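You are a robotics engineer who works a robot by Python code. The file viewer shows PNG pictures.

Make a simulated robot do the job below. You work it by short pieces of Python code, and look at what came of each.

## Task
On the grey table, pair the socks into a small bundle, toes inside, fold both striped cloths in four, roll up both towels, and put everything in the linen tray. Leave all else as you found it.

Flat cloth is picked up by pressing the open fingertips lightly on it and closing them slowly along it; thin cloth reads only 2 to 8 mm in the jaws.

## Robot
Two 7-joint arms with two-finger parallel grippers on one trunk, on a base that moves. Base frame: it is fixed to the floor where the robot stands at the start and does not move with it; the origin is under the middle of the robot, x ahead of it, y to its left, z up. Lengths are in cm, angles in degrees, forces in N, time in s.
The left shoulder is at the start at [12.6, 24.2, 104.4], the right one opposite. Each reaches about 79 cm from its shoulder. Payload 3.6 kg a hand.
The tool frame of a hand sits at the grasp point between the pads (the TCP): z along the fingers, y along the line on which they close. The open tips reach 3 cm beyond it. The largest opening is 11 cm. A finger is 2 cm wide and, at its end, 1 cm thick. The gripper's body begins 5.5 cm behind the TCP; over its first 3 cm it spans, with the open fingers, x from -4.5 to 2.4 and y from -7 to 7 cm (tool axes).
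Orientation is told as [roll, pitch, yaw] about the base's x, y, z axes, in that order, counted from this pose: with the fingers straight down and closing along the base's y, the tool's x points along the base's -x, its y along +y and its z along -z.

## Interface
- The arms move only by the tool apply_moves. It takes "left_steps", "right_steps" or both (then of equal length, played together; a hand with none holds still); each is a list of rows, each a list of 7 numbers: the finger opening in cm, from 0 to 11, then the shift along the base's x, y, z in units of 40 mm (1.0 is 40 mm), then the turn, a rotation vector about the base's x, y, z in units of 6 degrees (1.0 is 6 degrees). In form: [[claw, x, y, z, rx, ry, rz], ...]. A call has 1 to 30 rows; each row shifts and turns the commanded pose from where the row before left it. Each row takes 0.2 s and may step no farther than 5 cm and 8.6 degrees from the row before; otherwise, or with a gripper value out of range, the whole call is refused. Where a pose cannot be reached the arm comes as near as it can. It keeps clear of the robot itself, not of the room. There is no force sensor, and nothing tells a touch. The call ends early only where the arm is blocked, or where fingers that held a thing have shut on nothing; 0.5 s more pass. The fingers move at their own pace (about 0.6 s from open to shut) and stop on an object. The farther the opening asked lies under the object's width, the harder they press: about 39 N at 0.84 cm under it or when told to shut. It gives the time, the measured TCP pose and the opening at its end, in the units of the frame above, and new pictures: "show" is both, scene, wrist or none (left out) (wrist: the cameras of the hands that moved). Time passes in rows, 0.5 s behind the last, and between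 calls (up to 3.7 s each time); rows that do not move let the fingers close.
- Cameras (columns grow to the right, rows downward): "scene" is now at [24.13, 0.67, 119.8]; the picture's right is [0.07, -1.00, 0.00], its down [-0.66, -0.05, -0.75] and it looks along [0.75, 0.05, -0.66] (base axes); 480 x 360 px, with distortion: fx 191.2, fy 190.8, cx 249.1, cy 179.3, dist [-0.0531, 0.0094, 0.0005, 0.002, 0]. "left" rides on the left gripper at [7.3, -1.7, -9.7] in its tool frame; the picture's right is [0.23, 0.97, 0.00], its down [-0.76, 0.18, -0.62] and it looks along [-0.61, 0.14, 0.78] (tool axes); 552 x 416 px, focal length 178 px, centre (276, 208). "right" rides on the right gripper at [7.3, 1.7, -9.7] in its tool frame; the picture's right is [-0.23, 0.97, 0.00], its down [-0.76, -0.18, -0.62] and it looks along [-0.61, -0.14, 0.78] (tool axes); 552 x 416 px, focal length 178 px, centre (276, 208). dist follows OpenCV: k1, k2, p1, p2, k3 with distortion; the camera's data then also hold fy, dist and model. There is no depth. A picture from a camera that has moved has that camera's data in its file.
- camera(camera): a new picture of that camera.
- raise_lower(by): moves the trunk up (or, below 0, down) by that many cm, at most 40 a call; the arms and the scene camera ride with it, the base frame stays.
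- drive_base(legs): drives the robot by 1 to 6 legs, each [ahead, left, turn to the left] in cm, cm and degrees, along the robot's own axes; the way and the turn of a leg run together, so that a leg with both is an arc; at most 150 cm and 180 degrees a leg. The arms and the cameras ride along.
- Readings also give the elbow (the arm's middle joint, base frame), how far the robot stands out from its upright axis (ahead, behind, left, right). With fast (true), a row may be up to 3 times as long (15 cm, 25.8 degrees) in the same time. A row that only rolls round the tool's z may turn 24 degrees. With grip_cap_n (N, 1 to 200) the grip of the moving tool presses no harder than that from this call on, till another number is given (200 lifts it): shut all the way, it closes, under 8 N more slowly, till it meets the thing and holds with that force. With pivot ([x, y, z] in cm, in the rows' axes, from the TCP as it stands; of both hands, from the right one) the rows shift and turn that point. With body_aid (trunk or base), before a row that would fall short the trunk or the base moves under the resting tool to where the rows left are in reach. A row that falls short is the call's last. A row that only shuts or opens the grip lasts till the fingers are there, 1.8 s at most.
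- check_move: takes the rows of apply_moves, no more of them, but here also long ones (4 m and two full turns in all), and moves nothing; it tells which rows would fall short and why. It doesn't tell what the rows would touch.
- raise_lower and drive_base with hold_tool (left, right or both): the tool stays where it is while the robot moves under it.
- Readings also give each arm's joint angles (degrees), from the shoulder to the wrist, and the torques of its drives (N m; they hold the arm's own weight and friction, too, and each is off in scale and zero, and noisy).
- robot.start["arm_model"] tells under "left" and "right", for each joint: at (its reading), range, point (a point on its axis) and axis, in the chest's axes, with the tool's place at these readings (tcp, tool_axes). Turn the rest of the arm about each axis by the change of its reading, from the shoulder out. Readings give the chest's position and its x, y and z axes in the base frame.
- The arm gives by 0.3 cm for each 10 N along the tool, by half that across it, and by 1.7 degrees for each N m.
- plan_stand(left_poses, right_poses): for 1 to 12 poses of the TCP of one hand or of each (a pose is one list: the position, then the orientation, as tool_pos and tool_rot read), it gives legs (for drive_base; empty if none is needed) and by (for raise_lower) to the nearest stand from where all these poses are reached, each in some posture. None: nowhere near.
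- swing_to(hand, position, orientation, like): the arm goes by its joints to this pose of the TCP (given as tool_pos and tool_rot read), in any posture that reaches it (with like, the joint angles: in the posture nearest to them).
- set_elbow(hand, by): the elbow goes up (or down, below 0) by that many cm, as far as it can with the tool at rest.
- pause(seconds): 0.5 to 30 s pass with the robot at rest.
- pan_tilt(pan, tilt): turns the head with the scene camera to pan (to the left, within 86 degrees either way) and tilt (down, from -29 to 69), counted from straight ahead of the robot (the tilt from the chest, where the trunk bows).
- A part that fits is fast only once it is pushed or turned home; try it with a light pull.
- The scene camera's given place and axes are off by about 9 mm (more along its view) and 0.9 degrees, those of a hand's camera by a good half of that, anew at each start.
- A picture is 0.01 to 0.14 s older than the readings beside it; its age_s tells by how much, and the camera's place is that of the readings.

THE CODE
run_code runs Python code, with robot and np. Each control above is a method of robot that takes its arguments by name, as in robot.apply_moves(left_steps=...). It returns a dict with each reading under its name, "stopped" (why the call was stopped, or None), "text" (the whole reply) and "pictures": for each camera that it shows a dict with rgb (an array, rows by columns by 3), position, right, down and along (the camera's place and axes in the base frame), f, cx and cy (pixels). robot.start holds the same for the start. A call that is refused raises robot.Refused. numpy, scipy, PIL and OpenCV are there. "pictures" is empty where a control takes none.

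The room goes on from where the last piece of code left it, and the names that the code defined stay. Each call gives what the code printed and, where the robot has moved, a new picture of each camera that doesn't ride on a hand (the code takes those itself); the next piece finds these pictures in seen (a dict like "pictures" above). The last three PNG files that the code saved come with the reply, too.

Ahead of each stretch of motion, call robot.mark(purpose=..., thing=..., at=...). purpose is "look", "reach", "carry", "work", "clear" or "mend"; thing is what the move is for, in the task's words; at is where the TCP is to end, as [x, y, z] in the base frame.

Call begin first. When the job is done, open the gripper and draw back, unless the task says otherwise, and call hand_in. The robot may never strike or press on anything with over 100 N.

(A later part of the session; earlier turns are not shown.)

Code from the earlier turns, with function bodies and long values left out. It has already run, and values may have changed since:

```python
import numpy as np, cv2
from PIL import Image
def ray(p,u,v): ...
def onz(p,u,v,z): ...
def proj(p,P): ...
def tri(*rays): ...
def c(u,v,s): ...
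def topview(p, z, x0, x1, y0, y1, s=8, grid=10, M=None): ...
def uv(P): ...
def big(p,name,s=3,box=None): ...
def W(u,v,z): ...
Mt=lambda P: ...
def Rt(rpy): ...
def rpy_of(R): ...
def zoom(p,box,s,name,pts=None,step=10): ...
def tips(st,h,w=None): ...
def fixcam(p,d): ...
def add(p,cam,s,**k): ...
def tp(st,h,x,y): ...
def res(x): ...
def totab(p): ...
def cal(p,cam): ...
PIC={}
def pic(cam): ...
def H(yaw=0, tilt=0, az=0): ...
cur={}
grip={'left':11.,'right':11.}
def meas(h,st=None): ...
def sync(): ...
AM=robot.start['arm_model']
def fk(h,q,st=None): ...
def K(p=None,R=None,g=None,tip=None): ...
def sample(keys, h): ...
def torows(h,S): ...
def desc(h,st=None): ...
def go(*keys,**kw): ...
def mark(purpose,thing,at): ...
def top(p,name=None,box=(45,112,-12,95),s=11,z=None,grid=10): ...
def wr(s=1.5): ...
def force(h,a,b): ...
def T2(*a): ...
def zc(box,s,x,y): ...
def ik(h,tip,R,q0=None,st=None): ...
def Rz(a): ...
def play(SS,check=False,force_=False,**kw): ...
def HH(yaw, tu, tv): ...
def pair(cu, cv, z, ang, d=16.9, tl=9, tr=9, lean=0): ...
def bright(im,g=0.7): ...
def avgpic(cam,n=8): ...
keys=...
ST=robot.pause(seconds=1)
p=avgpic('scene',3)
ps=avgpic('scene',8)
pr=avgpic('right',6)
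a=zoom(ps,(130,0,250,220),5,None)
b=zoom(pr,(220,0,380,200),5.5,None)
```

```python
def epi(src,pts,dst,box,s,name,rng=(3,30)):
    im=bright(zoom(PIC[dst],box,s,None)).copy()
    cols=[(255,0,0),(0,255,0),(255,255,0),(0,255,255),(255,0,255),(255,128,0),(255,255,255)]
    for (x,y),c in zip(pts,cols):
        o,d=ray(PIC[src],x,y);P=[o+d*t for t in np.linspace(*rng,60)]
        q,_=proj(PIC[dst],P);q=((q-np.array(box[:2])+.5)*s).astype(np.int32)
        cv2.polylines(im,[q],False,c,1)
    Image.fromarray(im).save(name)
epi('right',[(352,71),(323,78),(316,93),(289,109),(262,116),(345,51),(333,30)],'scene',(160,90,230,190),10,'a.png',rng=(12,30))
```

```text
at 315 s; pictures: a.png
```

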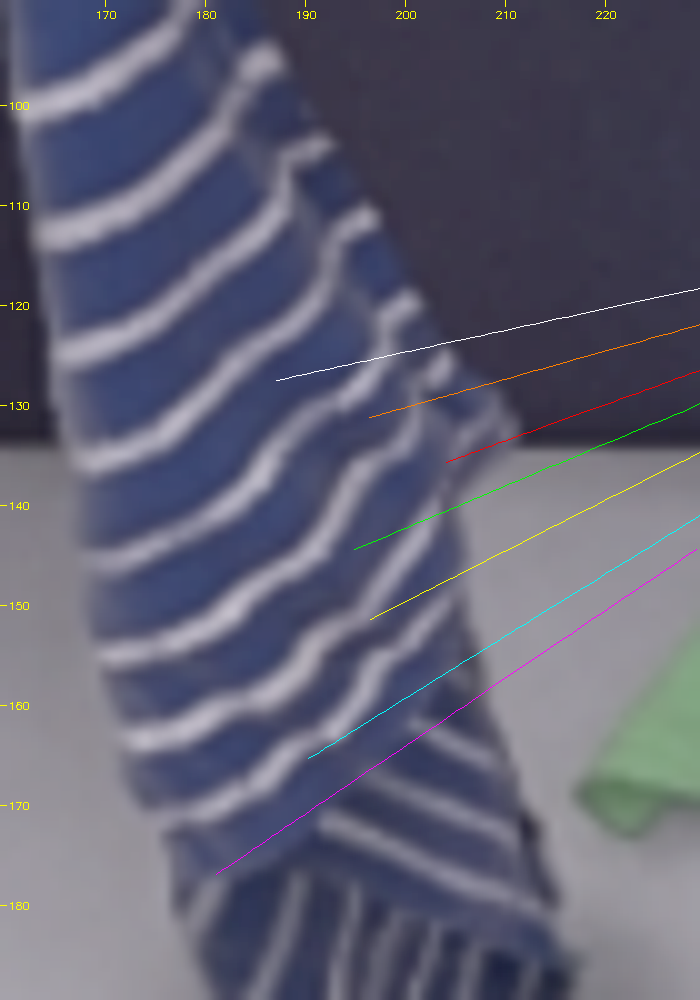

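```python
for a,b in [((329,5),(201,119)),((333,30),(204,126)),((345,51),(208,131)),((352,71),(211,135)),((323,78),(205,142)),((316,93),(206,150)),((289,109),(198,163)),((262,116),(182,177)),((303,75),(195,151)),((298,50),(191,143))]:
    print(a,b,T2(('right',*a),('scene',*b)))
```

```text
(329, 5) (201, 119) (array([ 79. ,  50.5, 109.4]), [0.06, 0.06])
(333, 30) (204, 126) (array([ 79.4,  50.2, 107.6]), [0.22, 0.22])
(345, 51) (208, 131) (array([ 80.8,  50. , 105.2]), [0.32, 0.32])
(352, 71) (211, 135) (array([ 82. ,  49.8, 102.8]), [0.2, 0.2])
(323, 78) (205, 142) (array([ 79. ,  50.8, 103.2]), [0.19, 0.19])
(316, 93) (206, 150) (array([ 78.1,  50.7, 101.7]), [0.35, 0.35])
(289, 109) (198, 163) (array([ 75.2,  52.5, 100.2]), [0.24, 0.24])
(262, 116) (182, 177) (array([72.4, 56.1, 98.1]), [0.06, 0.06])
(303, 75) (195, 151) (array([ 77.8,  53.4, 102.1]), [0.68, 0.68])
(298, 50) (191, 143) (array([ 77.5,  53.5, 104.9]), [0.67, 0.67])
at 315 s; pictures: none, as the robot has not moved
```

```python
print(ik('left',(78,54,128),H(-262,24,-5)), ik('right',(73.5,43,105.5),H(-100,56,80)))
mark('reach','blue striped cloth',(73.5,43,105.5))
go((12,K(tip=(78,54,128),R=H(-262,24,-5)),K(tip=(73.5,43,105.5),R=H(-100,56,80),g=3)))
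ST=robot.pause(seconds=1.0)
ps=avgpic('scene',6); pr=avgpic('right',4); pl=avgpic('left',4)
a=zoom(ps,(130,0,250,220),5,None); b=zoom(pr,(220,0,380,200),5.5,None)
Image.fromarray(np.hstack([bright(a),bright(b)])).save('a.png')
zoom(pl,(200,90,340,230),7,'b.png')
```

```text
(array([ 119.,   27.,  -62.,   94.,  156., -155., -130.]), 0.0) (array([100.,  42., -94., 120., -96.,  36., -14.]), 0.0)
l tip [ 78.08  54.09 127.99] z[ 0.4  -0.03 -0.91] y[-0.91 -0.15 -0.4 ] w 0.14 q [126, 30, -71, 94, 150, -140, -143] err [ 0.09  0.09 -0.01]
r tip [ 73.45  42.99 105.42] z[ 0.14  0.82 -0.56] y[ 0.99 -0.17 -0.  ] w 2.96 q [116, 40, -112, 120, -80, 21, -15] err [-0.04 -0.01 -0.08]
at 320 s; pictures: scene, a.png, b.png
```

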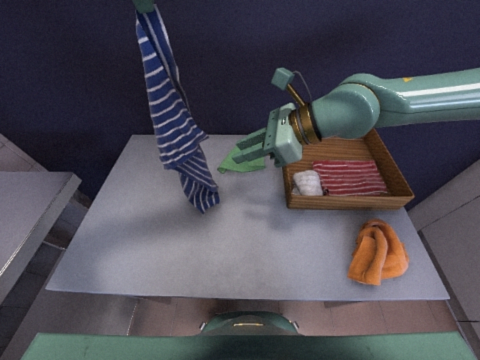

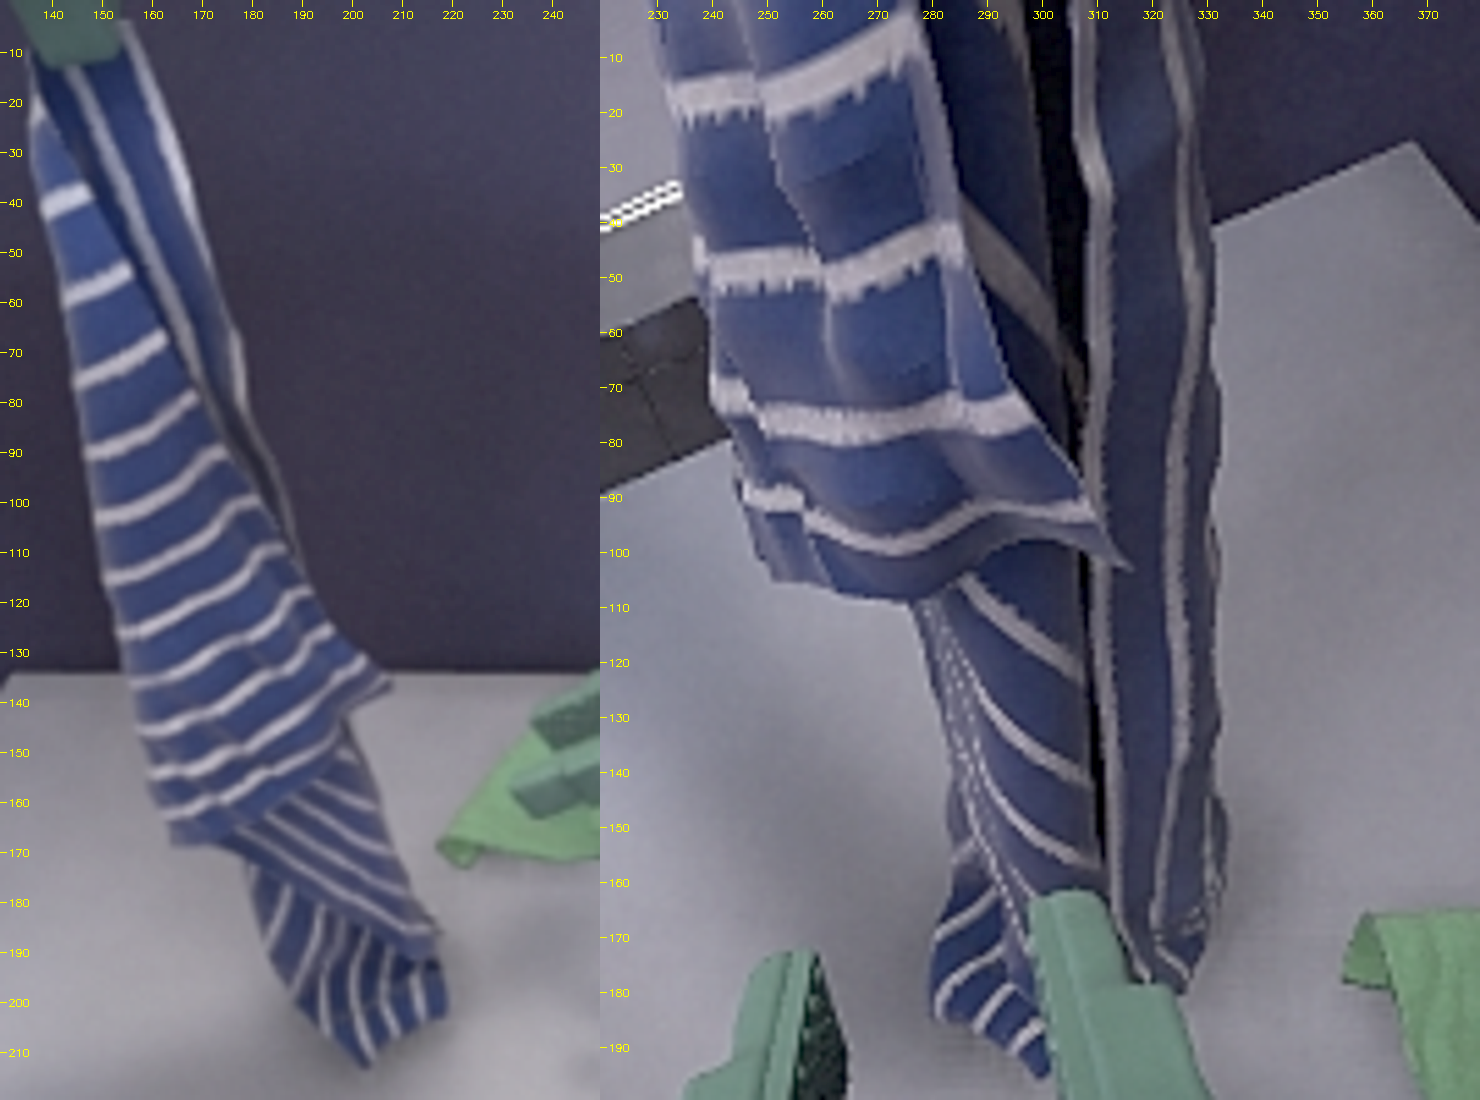

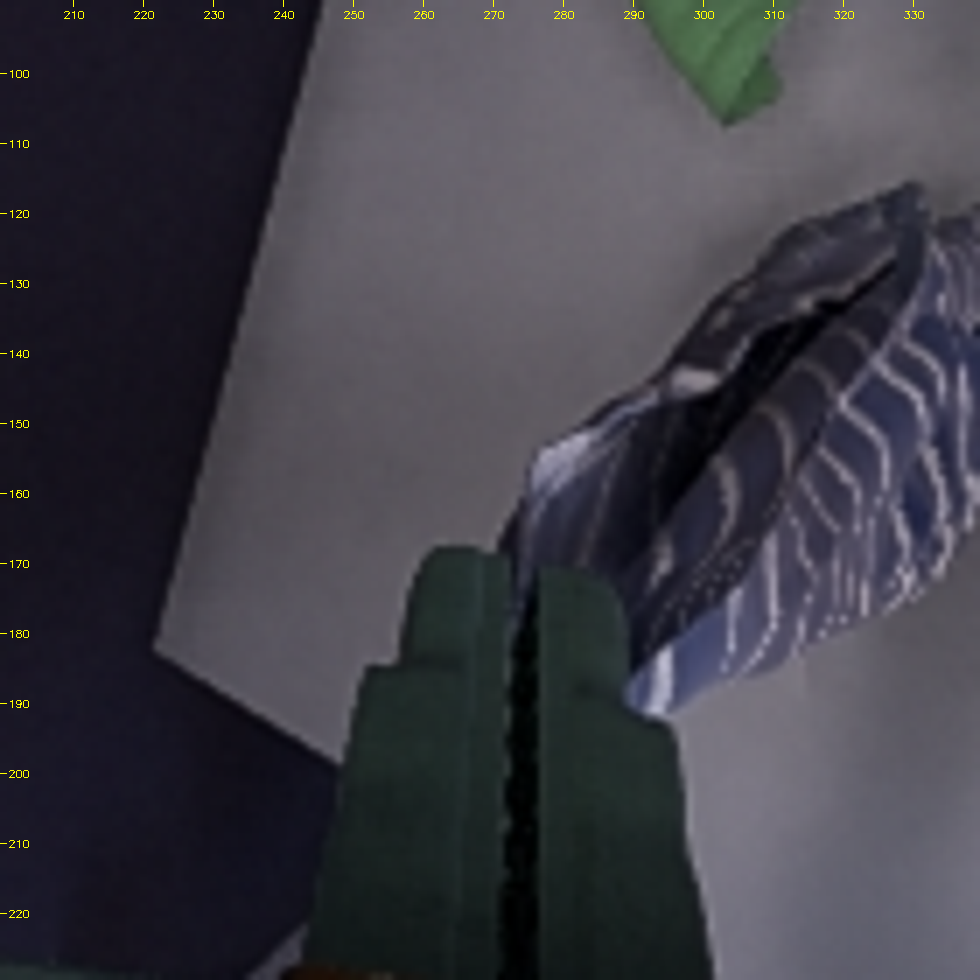

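```python
for a,b in [((316,103),(208,137)),((308,92),(202,131)),((297,73),(196,125)),((285,43),(191,118)),((277,5),(186,109)),((296,98),(200,142)),((284,104),(198,149)),((272,109),(190,157)),((251,105),(173,167)),((325,180),(217,190))]:
    print(a,b,T2(('right',*a),('scene',*b)))
epi('right',[(316,103),(296,98),(284,104),(272,109),(251,105),(308,92),(297,73)],'scene',(150,90,230,190),10,'a.png',rng=(10,30))
zoom(pl,(250,90,390,230),7,'b.png')
```

```text
(316, 103) (208, 137) (array([ 79.1,  49.8, 104.4]), [0.03, 0.03])
(308, 92) (202, 131) (array([ 78.7,  50.5, 105.8]), [0.48, 0.48])
(297, 73) (196, 125) (array([ 78.1,  51.3, 107.6]), [0.7, 0.7])
(285, 43) (191, 118) (array([ 77.6,  51.8, 109.7]), [0.68, 0.68])
(277, 5) (186, 109) (array([ 77.6,  52.4, 111.7]), [0.74, 0.74])
(296, 98) (200, 142) (array([ 77.6,  51.4, 104.2]), [0.07, 0.07])
(284, 104) (198, 149) (array([ 76.3,  51.9, 103.5]), [0.22, 0.22])
(272, 109) (190, 157) (array([ 75.1,  53.8, 101.9]), [0.07, 0.07])
(251, 105) (173, 167) (array([ 72.9,  57.4, 100.8]), [0.14, 0.14])
(325, 180) (217, 190) (array([82. , 51.8, 79. ]), [0.67, 0.67])
at 320 s; pictures: a.png, b.png
```

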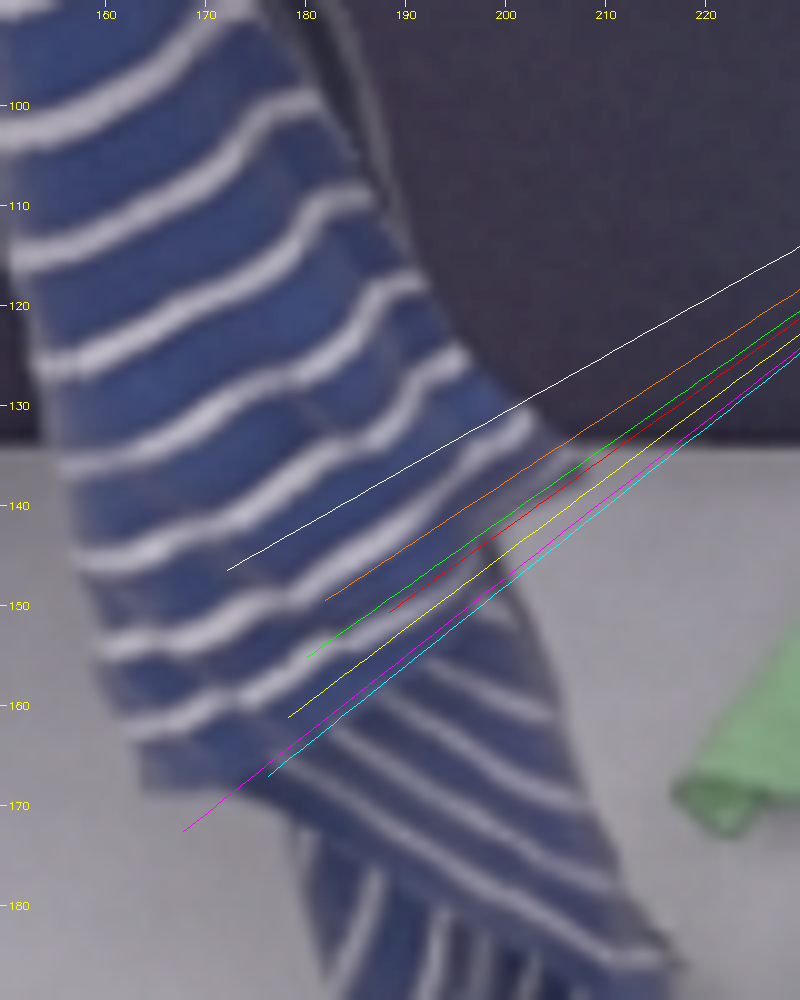

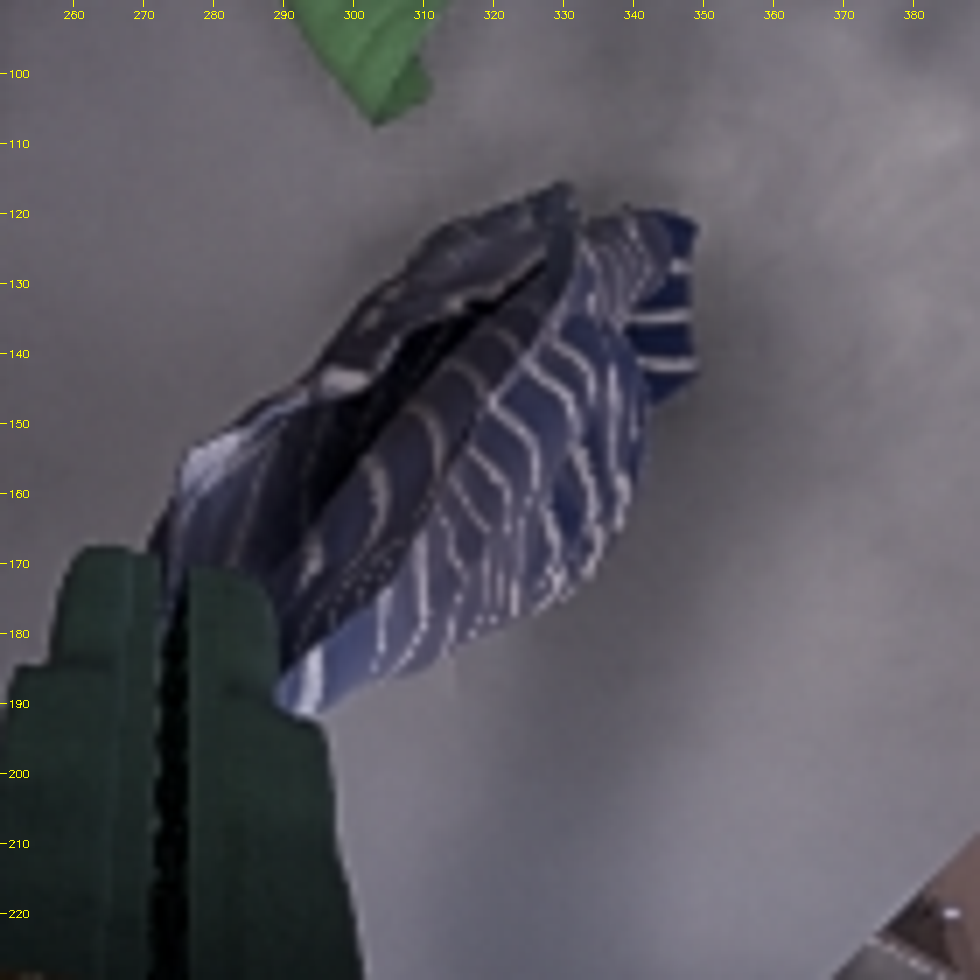

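```python
epi('right',[(307,10),(309,40),(309,70),(309,100),(311,130),(316,103),(330,60)],'left',(260,100,360,200),10,'a.png',rng=(10,40))
for az in (90,100,110,120):
    print(az,ik('right',(78.3,51.5,105.3),H(az-180,56,az)))
print(T2(('right',316,103),('left',331,119)))
```

```text
90 (array([102.,  23., -97.,  94., -67.,  38., -46.]), 0.0)
100 (array([ 99.,  20., -93.,  84., -62.,  53., -68.]), 0.0)
110 (array([ 98.,  15., -91.,  74., -59.,  68., -85.]), 0.0)
120 (array([  98.,    9.,  -92.,   61.,  -59.,   84., -103.]), 0.01)
(array([ 78.3,  49.4, 104.9]), [0.6, 0.6])
at 320 s; pictures: a.png
```

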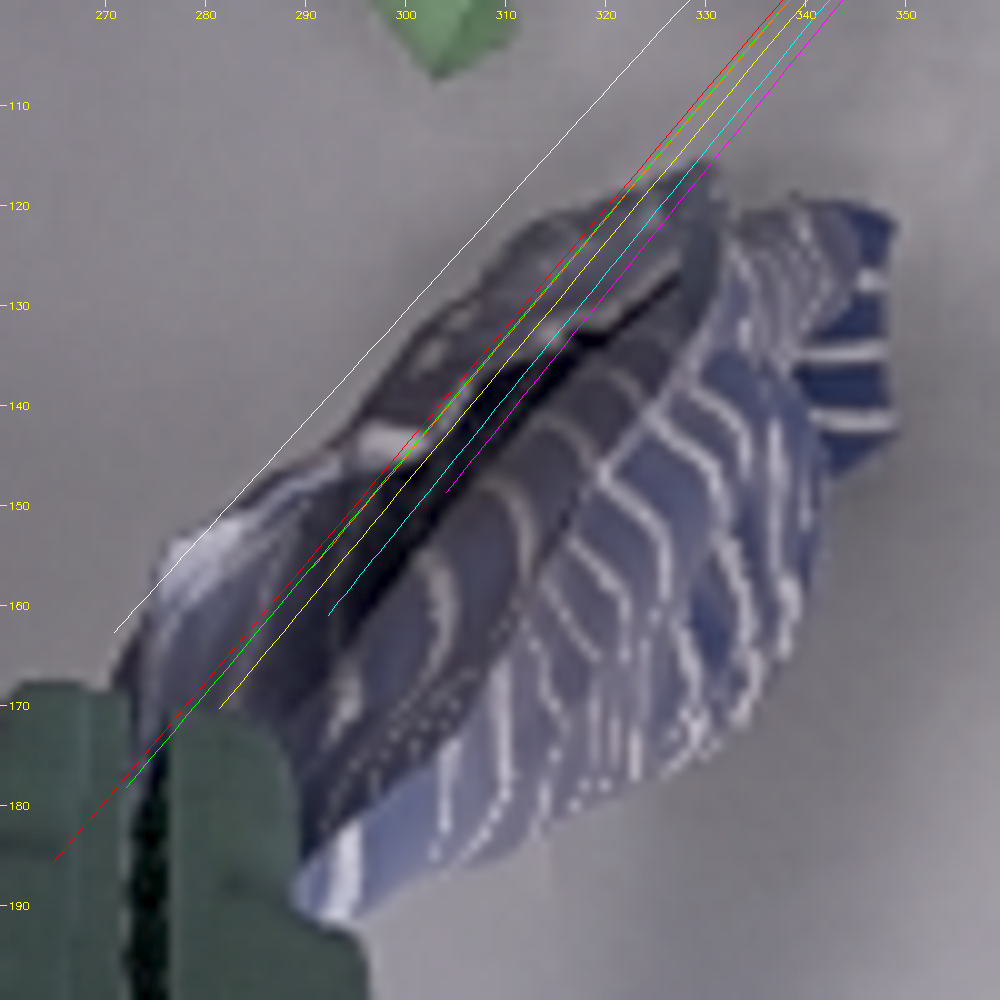

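```python
print('corner',T2(('right',316,103),('left',330,116)),T2(('scene',208,137),('left',330,116)))
for l in [(300,144),(305,139),(313,133),(320,131),(327,126)]:
    print(l,[ (y,T2(('right',x,y),('left',*l))) for x,y in [(307,10),(309,40),(309,70),(309,100),(311,130)]])
for l in [(330,116),(331,125),(329,137),(324,141),(319,147),(316,153)]:
    print(l,[onz(pl,*l,z).round(1) for z in (104.5,106,108)])
```

```text
corner (array([ 78.5,  49.1, 105.1]), [0.36, 0.36]) (array([ 78.1,  49.4, 105.2]), [0.13, 0.13])
(300, 144) [(10, (array([ 80.2,  54.9, 108.7]), [0.01, 0.01])), (40, (array([ 80.6,  55.5, 106.1]), [0.07, 0.07])), (70, (array([ 81. ,  56.3, 102.7]), [0.27, 0.27])), (100, (array([81.5, 57.6, 97.4]), [0.57, 0.57])), (130, (array([82.7, 59.7, 88.3]), [0.89, 0.89]))]
(305, 139) [(10, (array([ 79.7,  53.7, 109.3]), [0.04, 0.04])), (40, (array([ 80. ,  54.1, 107. ]), [0.01, 0.01])), (70, (array([ 80.3,  54.8, 103.9]), [0.19, 0.19])), (100, (array([80.8, 55.7, 99.2]), [0.45, 0.45])), (130, (array([81.7, 57.2, 91.4]), [0.72, 0.72]))]
(313, 133) [(10, (array([ 79. ,  52.1, 110.1]), [0.22, 0.22])), (40, (array([ 79.3,  52.4, 108.1]), [0.18, 0.18])), (70, (array([ 79.5,  52.8, 105.4]), [0.04, 0.04])), (100, (array([ 79.8,  53.5, 101.4]), [0.17, 0.17])), (130, (array([80.4, 54.5, 94.9]), [0.35, 0.35]))]
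(320, 131) [(10, (array([ 78.4,  51.2, 110.6]), [0.52, 0.52])), (40, (array([ 78.6,  51.5, 108.8]), [0.51, 0.51])), (70, (array([ 78.7,  51.8, 106.3]), [0.4, 0.4])), (100, (array([ 79. ,  52.3, 102.6]), [0.25, 0.25])), (130, (array([79.4, 53.1, 96.8]), [0.14, 0.14]))]
(327, 126) [(10, (array([ 77.9,  50.1, 111.2]), [0.66, 0.66])), (40, (array([ 78. ,  50.2, 109.6]), [0.65, 0.65])), (70, (array([ 78.1,  50.5, 107.3]), [0.57, 0.57])), (100, (array([ 78.3,  50.8, 104.1]), [0.44, 0.44])), (130, (array([78.6, 51.3, 99.2]), [0.37, 0.37]))]
(330, 116) [array([ 78.2,  49.3, 104.5]), array([ 78. ,  49.2, 106. ]), array([ 77.9,  49.1, 108. ])]
(331, 125) [array([ 77.3,  50.4, 104.5]), array([ 77.2,  50.3, 106. ]), array([ 77. ,  50.2, 108. ])]
(329, 137) [array([ 76.5,  52.3, 104.5]), array([ 76.5,  52.1, 106. ]), array([ 76.4,  51.9, 108. ])]
(324, 141) [array([ 77. ,  53.3, 104.5]), array([ 76.9,  53.1, 106. ]), array([ 76.8,  52.8, 108. ])]
(319, 147) [array([ 77.3,  54.7, 104.5]), array([ 77.2,  54.4, 106. ]), array([ 77.1,  54. , 108. ])]
(316, 153) [array([ 77.2,  55.9, 104.5]), array([ 77.1,  55.6, 106. ]), array([ 77. ,  55.2, 108. ])]
at 320 s; pictures: none, as the robot has not moved
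```

```python
Rr=H(-75,56,105);T=np.array([77.5,51.3,104.5])
mark('reach','blue striped cloth',T)
go((6,None,K(tip=T-4.5*Rr[:,2],R=Rr,g=3.4)))
pr=avgpic('right',3);pl=avgpic('left',3);ps=avgpic('scene',4)
b=zoom(pr,(200,40,360,220),5,None,pts=proj(pr,[T,(78.6,49.5,104.8)])[0]); a=zoom(pl,(270,60,400,240),5,None,pts=proj(pl,[T,(78.6,49.5,104.8)])[0])
Image.fromarray(np.hstack([bright(a),bright(b)])).save('a.png')
```

```text
r tip [ 78.44  47.72 106.97] z[-0.22  0.8  -0.56] y[ 0.97  0.26 -0.  ] w 3.25 q [100, 24, -92, 83, -59, 63, -79] err [-0.01  0.03 -0.04]
at 322 s; pictures: scene, a.png
```

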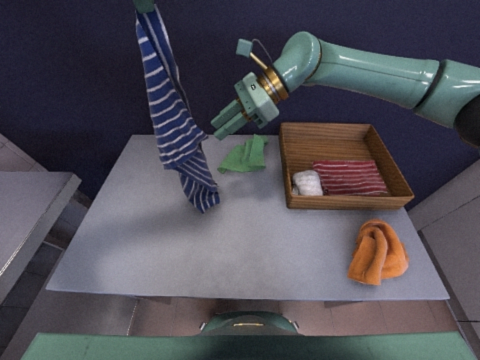

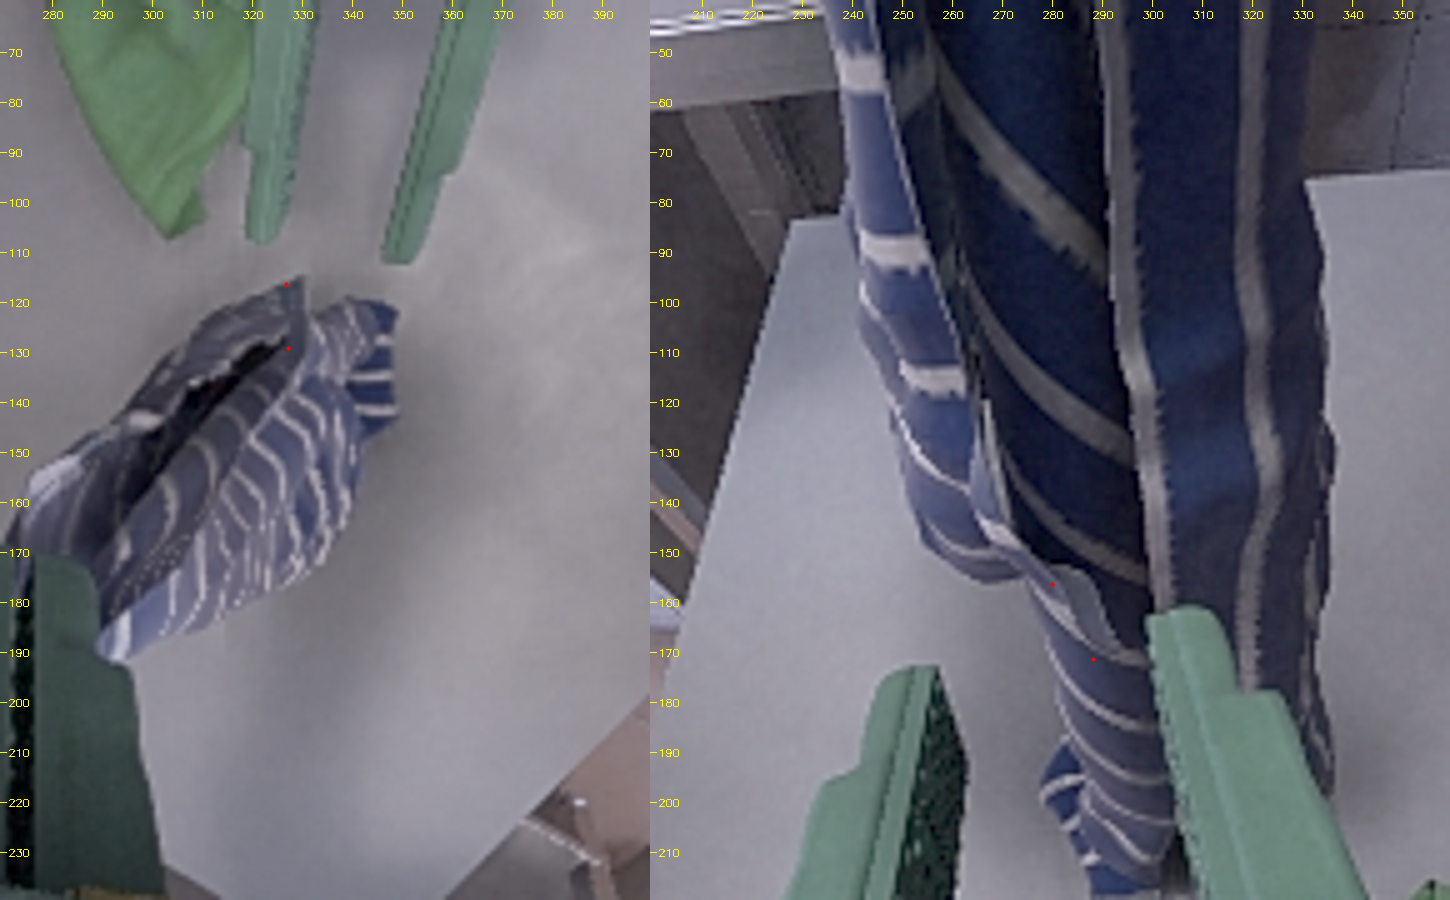

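```python
T=np.array([77.7,51.3,104.6])
mark('reach','blue striped cloth',T)
go((4,None,K(tip=T,g=3.4)),(3,None,K(g=0)),(1,None,K()))
pr=avgpic('right',3);pl=avgpic('left',3)
b=zoom(pr,(200,40,360,220),5,None); a=zoom(pl,(270,60,400,240),5,None)
Image.fromarray(np.hstack([bright(a),bright(b)])).save('a.png')
```

```text
r tip [ 77.64  51.38 104.56] z[-0.22  0.8  -0.56] y[ 0.97  0.26 -0.  ] w 0.20 q [98, 18, -92, 81, -60, 59, -76] err [-0.05  0.09 -0.04]
at 329 s; pictures: scene, a.png
```

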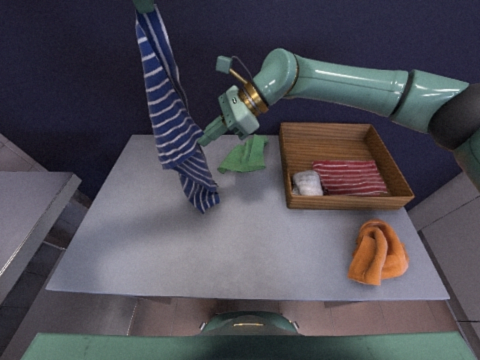

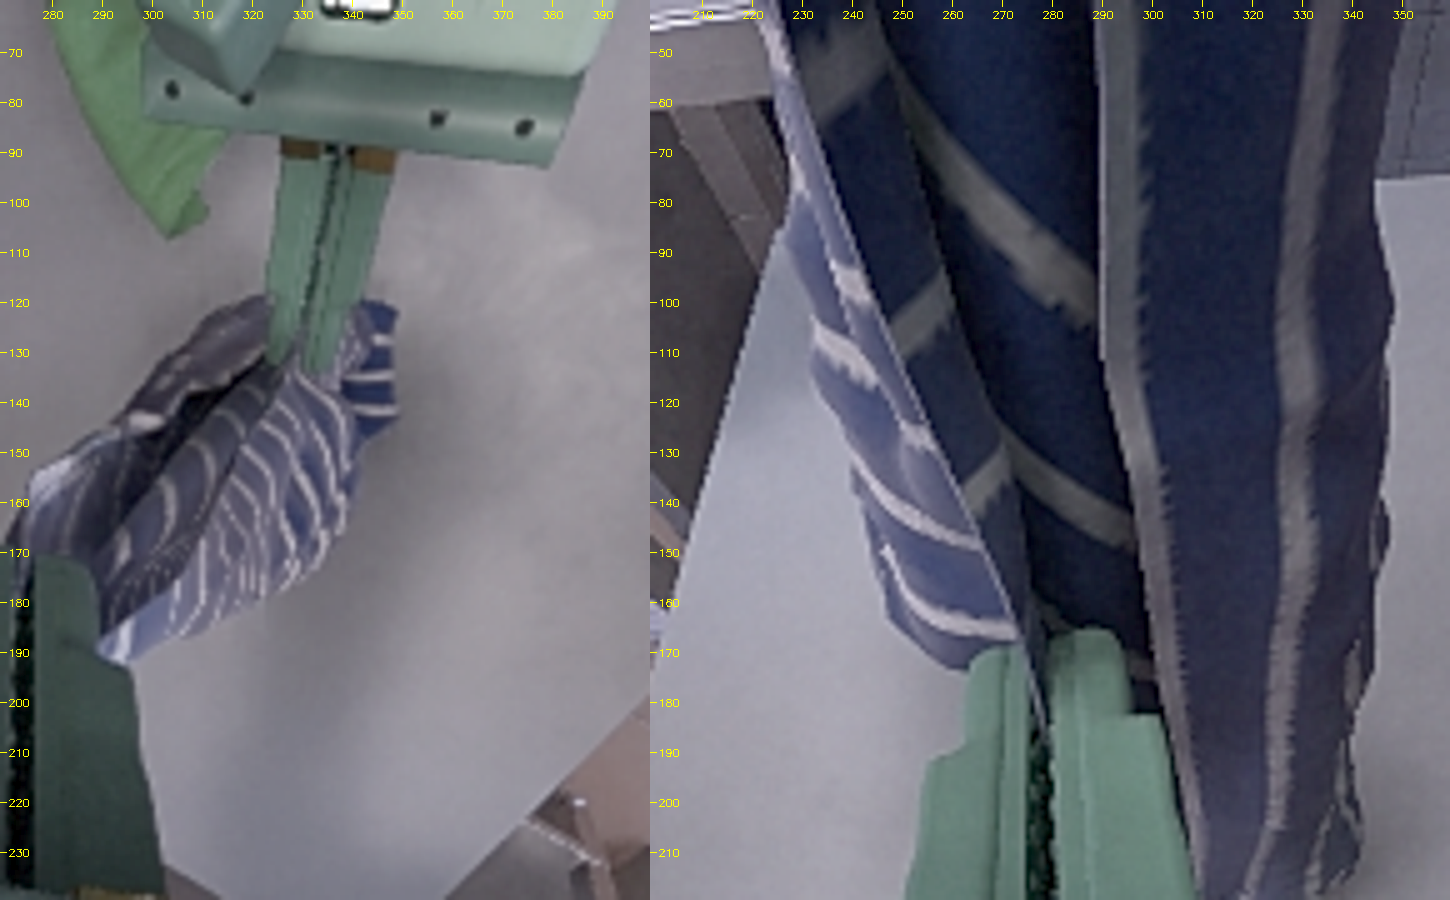

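```python
def spread_keys(L0,R0,L1,R1,fr,dmid):
    M0=(L0+R0)/2;M1=(L1+R1)/2;e0=(L0-R0)/np.linalg.norm(L0-R0);e1=(L1-R1)/np.linalg.norm(L1-R1)
    out=[]
    for f in fr:
        e=(1-f)*e0+f*e1;e/=np.linalg.norm(e);M=(1-f)*M0+f*M1
        out.append((M+e*dmid/2,M-e*dmid/2))
    return out
tipof=lambda h:cur[h][0]+3*cur[h][1][:,2]
L1=np.array([65,70.4,127.]);R1=np.array([65,48.2,127.])
ks=spread_keys(tipof('left'),tipof('right'),L1,R1,(1/3,2/3),21)
print(ks)
RLs=[H(-204,25,-15),H(-146,29,-30),H(-88,34,-42)];RRs=[H(-80,46,92),H(-85,35,78),H(-90,25,62)]
keys=[(8,K(tip=ks[0][0]-[0,0,.8],R=RLs[0]),K(tip=ks[0][1],R=RRs[0])),(8,K(tip=ks[1][0]-[0,0,1.5],R=RLs[1]),K(tip=ks[1][1]-[0,0,1],R=RRs[1])),(8,K(tip=L1,R=RLs[2]),K(tip=R1,R=RRs[2]))]
SL=sample(keys,'left');SR=sample(keys,'right')
print(np.linalg.norm((SL[0]+3*SL[1][:,:,2])-(SR[0]+3*SR[1][:,:,2]),axis=1).round(1))
go(*keys,check=True)
```

```text
[(array([ 73.68113425,  60.3910942 , 128.79513784]), array([ 73.45219909,  49.34223913, 110.93819549])), (array([ 69.34056712,  66.58687609, 127.89756892]), array([ 69.22609954,  47.57979058, 118.96909774]))]
[23.1 22.6 22.1 21.6 21.1 20.8 20.5 20.3 20.2 20.1 20.1 20.1 20.3 20.4
 20.6 20.8 20.9 21.  21.2 21.3 21.5 21.8 22.  22.2]
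rows 24 max step 1.5 cm 7.5 deg every row is in reach
at 329 s; pictures: scene
```

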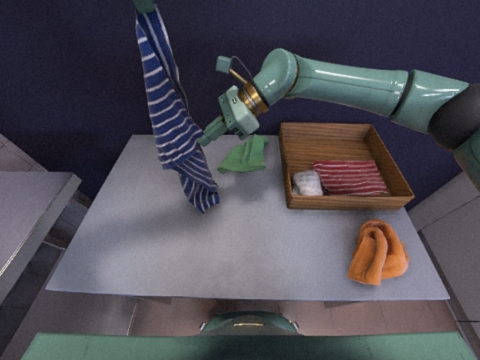

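```python
mark('work','blue striped cloth',R1)
go(*keys)
ST=robot.pause(seconds=1.0)
ps=avgpic('scene',5);big(ps,'s.png',3);wr(1.7)
```

```text
l tip [ 65.03  70.49 127.1 ] z[ 0.42 -0.37 -0.83] y[0.91 0.12 0.41] w 0.14 q [153, 78, -91, 118, 162, -116, 2] err [0.01 0.08 0.09]
r tip [ 64.97  48.2  126.93] z[ 0.2   0.37 -0.91] y[ 0.98 -0.04  0.2 ] w 0.20 q [154, 14, -98, 97, -66, 79, -30] err [-0.03 -0.   -0.07]
at 336 s; pictures: scene, s.png, w.png
```

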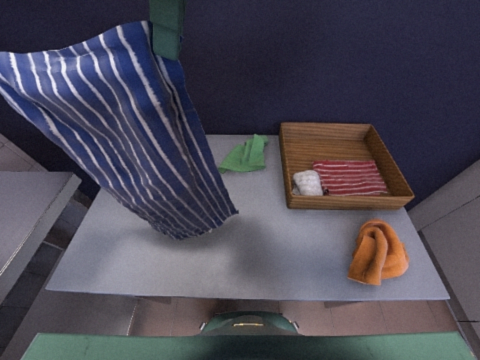

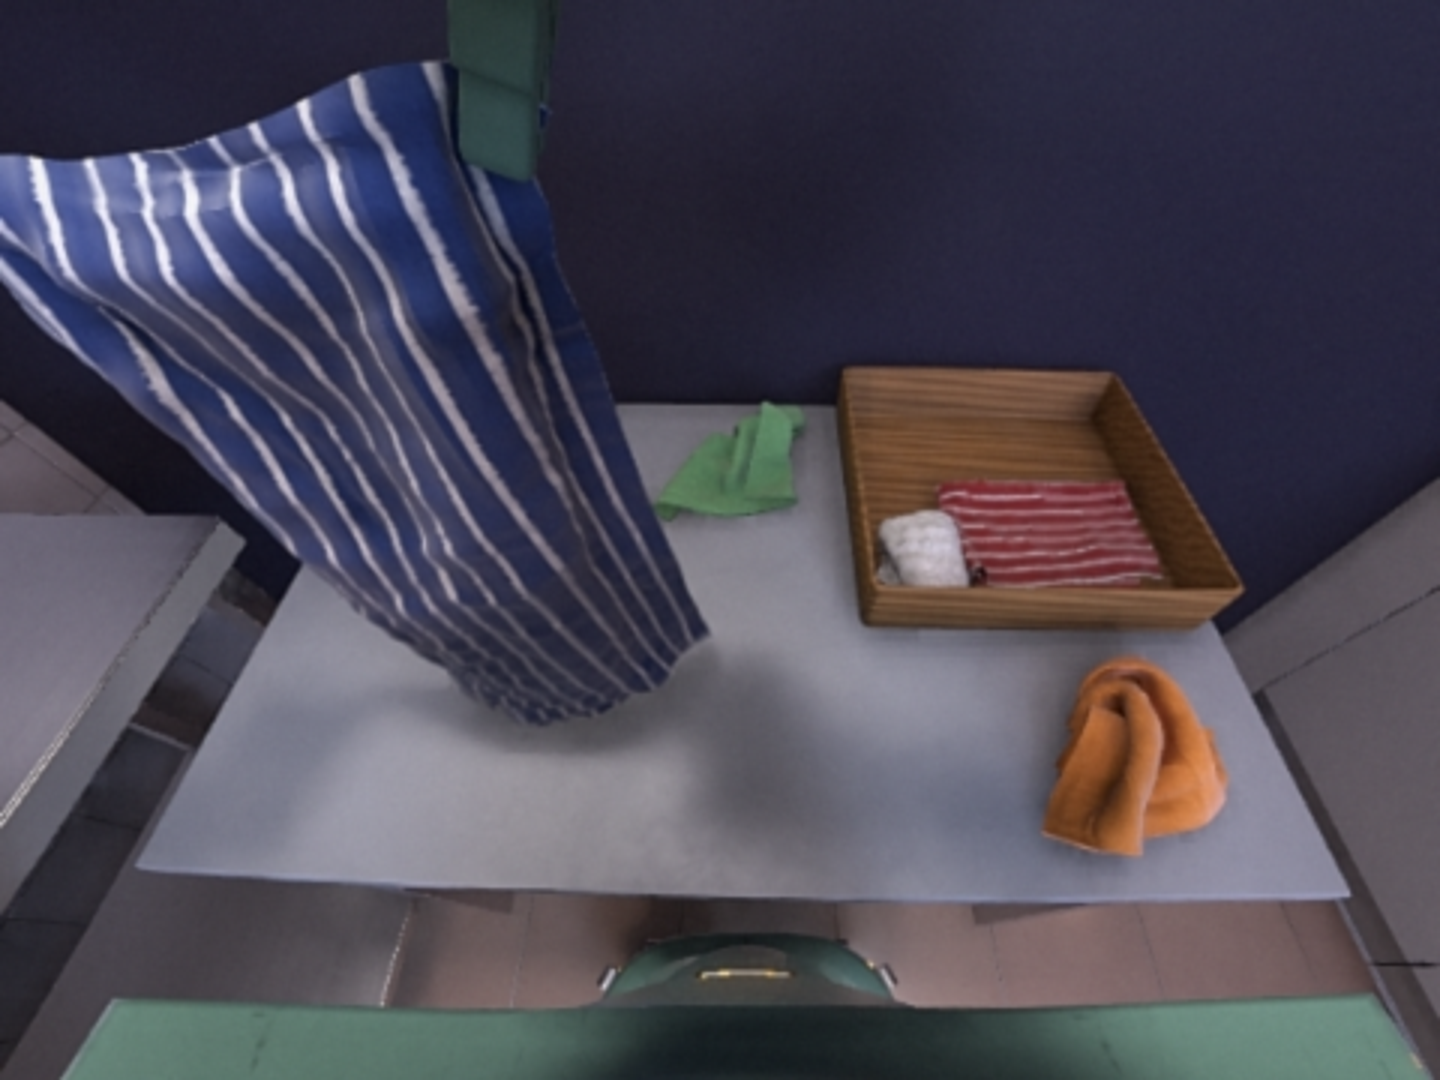

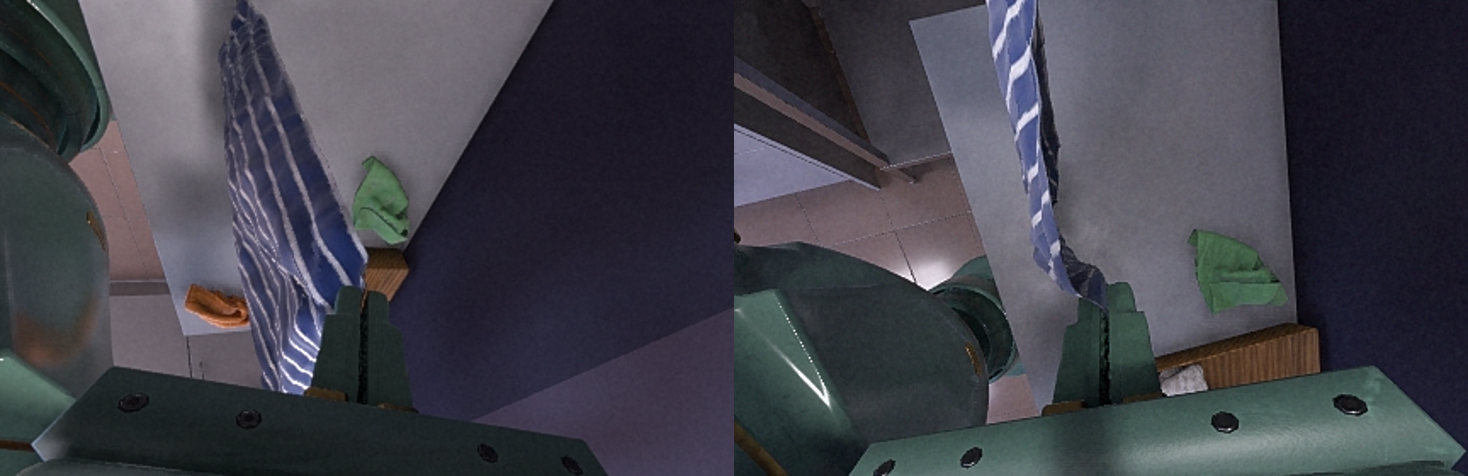

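```python
pl=avgpic('left',3);pr=avgpic('right',3)
a=zoom(ps,(130,190,250,260),6,None); b=zoom(pl,(150,0,270,70),6,None)
Image.fromarray(np.hstack([bright(a),bright(b)])).save('a.png')
for q in [(237,211),(217,230),(200,238),(182,241),(165,234),(153,227)]: print(q,onz(ps,*q,83.5).round(1))
for q in [(203,0),(190,25),(189,40)]: print(q,onz(pl,*q,83.5).round(1))
```

```text
(237, 211) [71.2 43.8 83.5]
(217, 230) [65.4 49.1 83.5]
(200, 238) [63.1 53.4 83.5]
(182, 241) [62.2 58.1 83.5]
(165, 234) [64.1 63.1 83.5]
(153, 227) [66.1 67.  83.5]
(203, 0) [66.5 66.9 83.5]
(190, 25) [64.  62.7 83.5]
(189, 40) [63.6 60.2 83.5]
at 336 s; pictures: a.png
```

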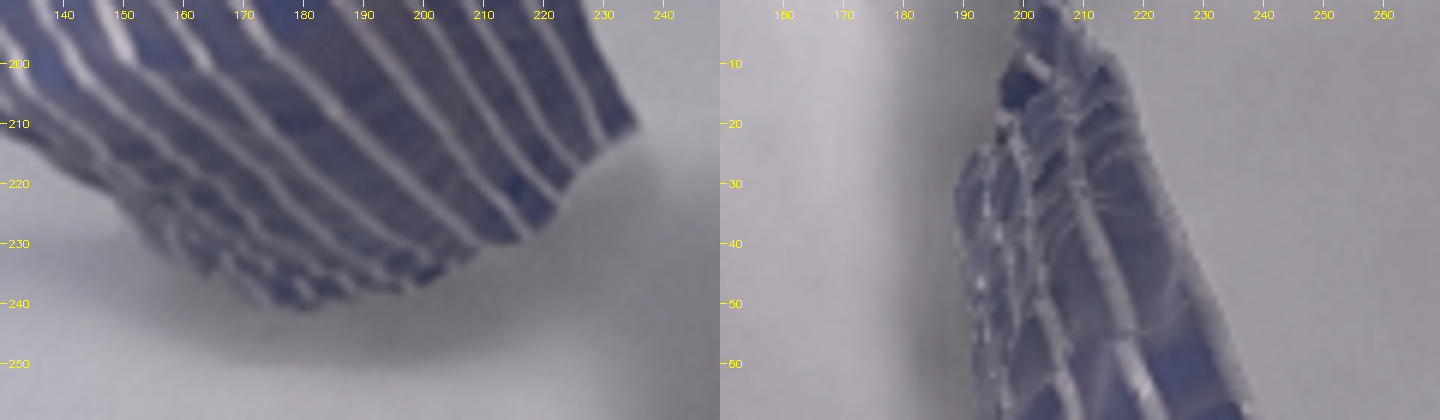

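```python
RLf=HH(-88,30,-13);RRf=HH(-90,30,13)
def LR(u,z,RL=None,RR=None,vl=70.5,vr=48.0,du=0):return K(tip=(u+du/2,vl,z),R=RL),K(tip=(u-du/2,vr,z),R=RR)
keys=[(4,*LR(62,124)),(7,*LR(72,115.5,HH(-88,28,-18),HH(-90,22,17))),(8,*LR(86,103,RLf,RRf))]
mark('work','blue striped cloth',(86,48,103))
go(*keys)
ps=avgpic('scene',5);big(ps,'s.png',3);wr(1.7)
```

```text
l tip [ 85.98  70.6  103.05] z[ 0.49 -0.2  -0.85] y[0.87 0.09 0.48] w 0.14 q [114, 64, -105, 106, 104, -68, -25] err [-0.02  0.1   0.05]
r tip [ 85.92  48.02 102.91] z[ 0.49  0.2  -0.85] y[ 0.87 -0.05  0.49] w 0.20 q [131, -3, -127, 87, -96, 49, -13] err [-0.08  0.02 -0.09]
at 341 s; pictures: scene, s.png, w.png
```

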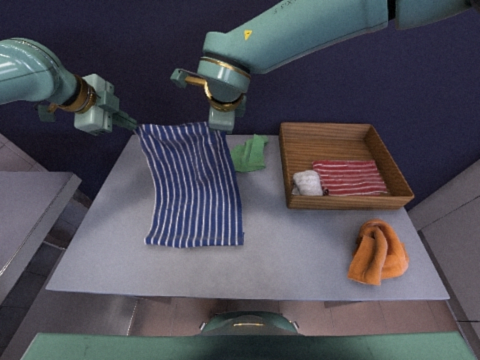

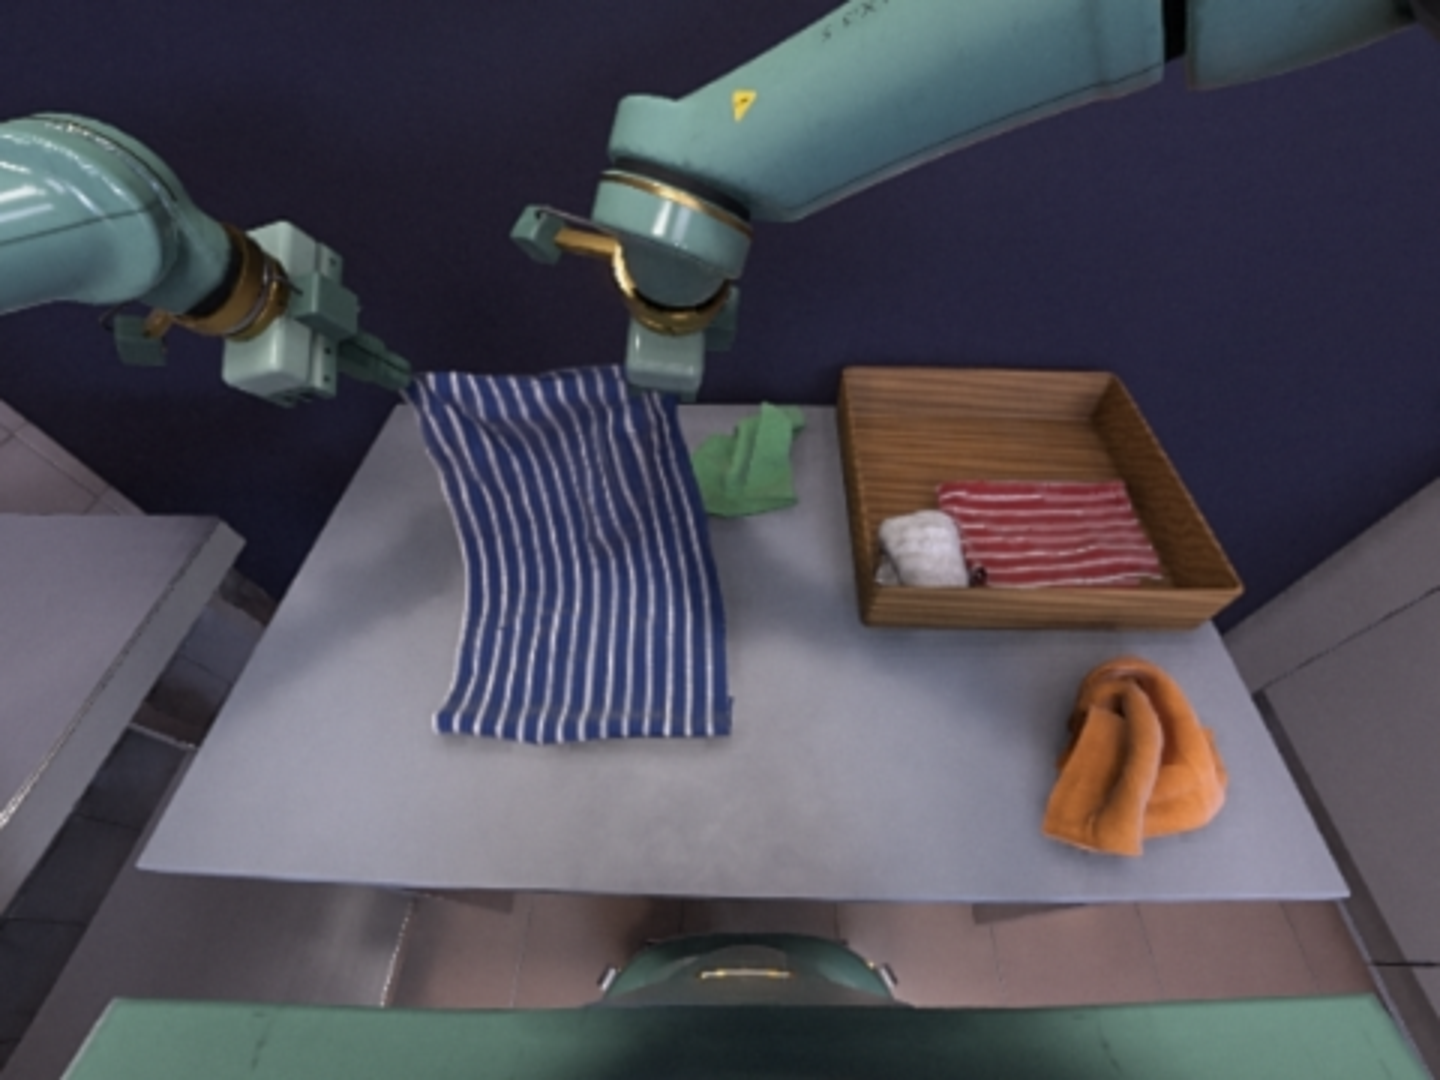

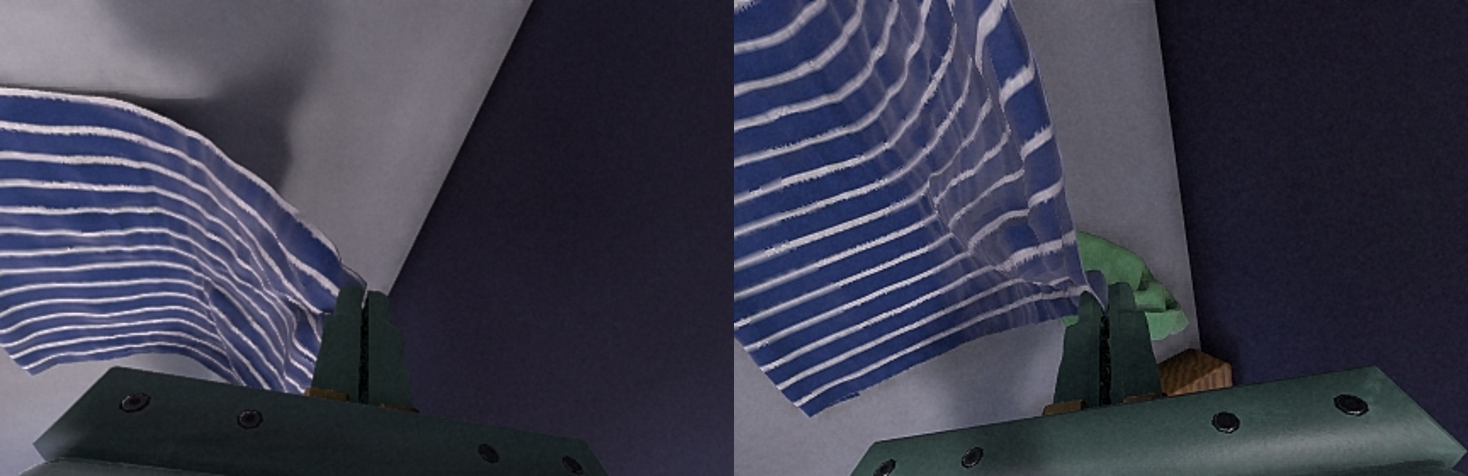

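```python
ps=avgpic('scene',10);pl=avgpic('left',3);pr=avgpic('right',3)
box=(50,95,35,80)
ims=[bright(top(p,None,box,s=11,z=80.4,grid=5)) for p in (ps,pl,pr)]
Image.fromarray(np.hstack(ims)).save('a.png')
Image.fromarray(bright(zoom(ps,(130,190,260,260),10,None))).save('b.png')
```

```text
at 341 s; pictures: a.png, b.png
```

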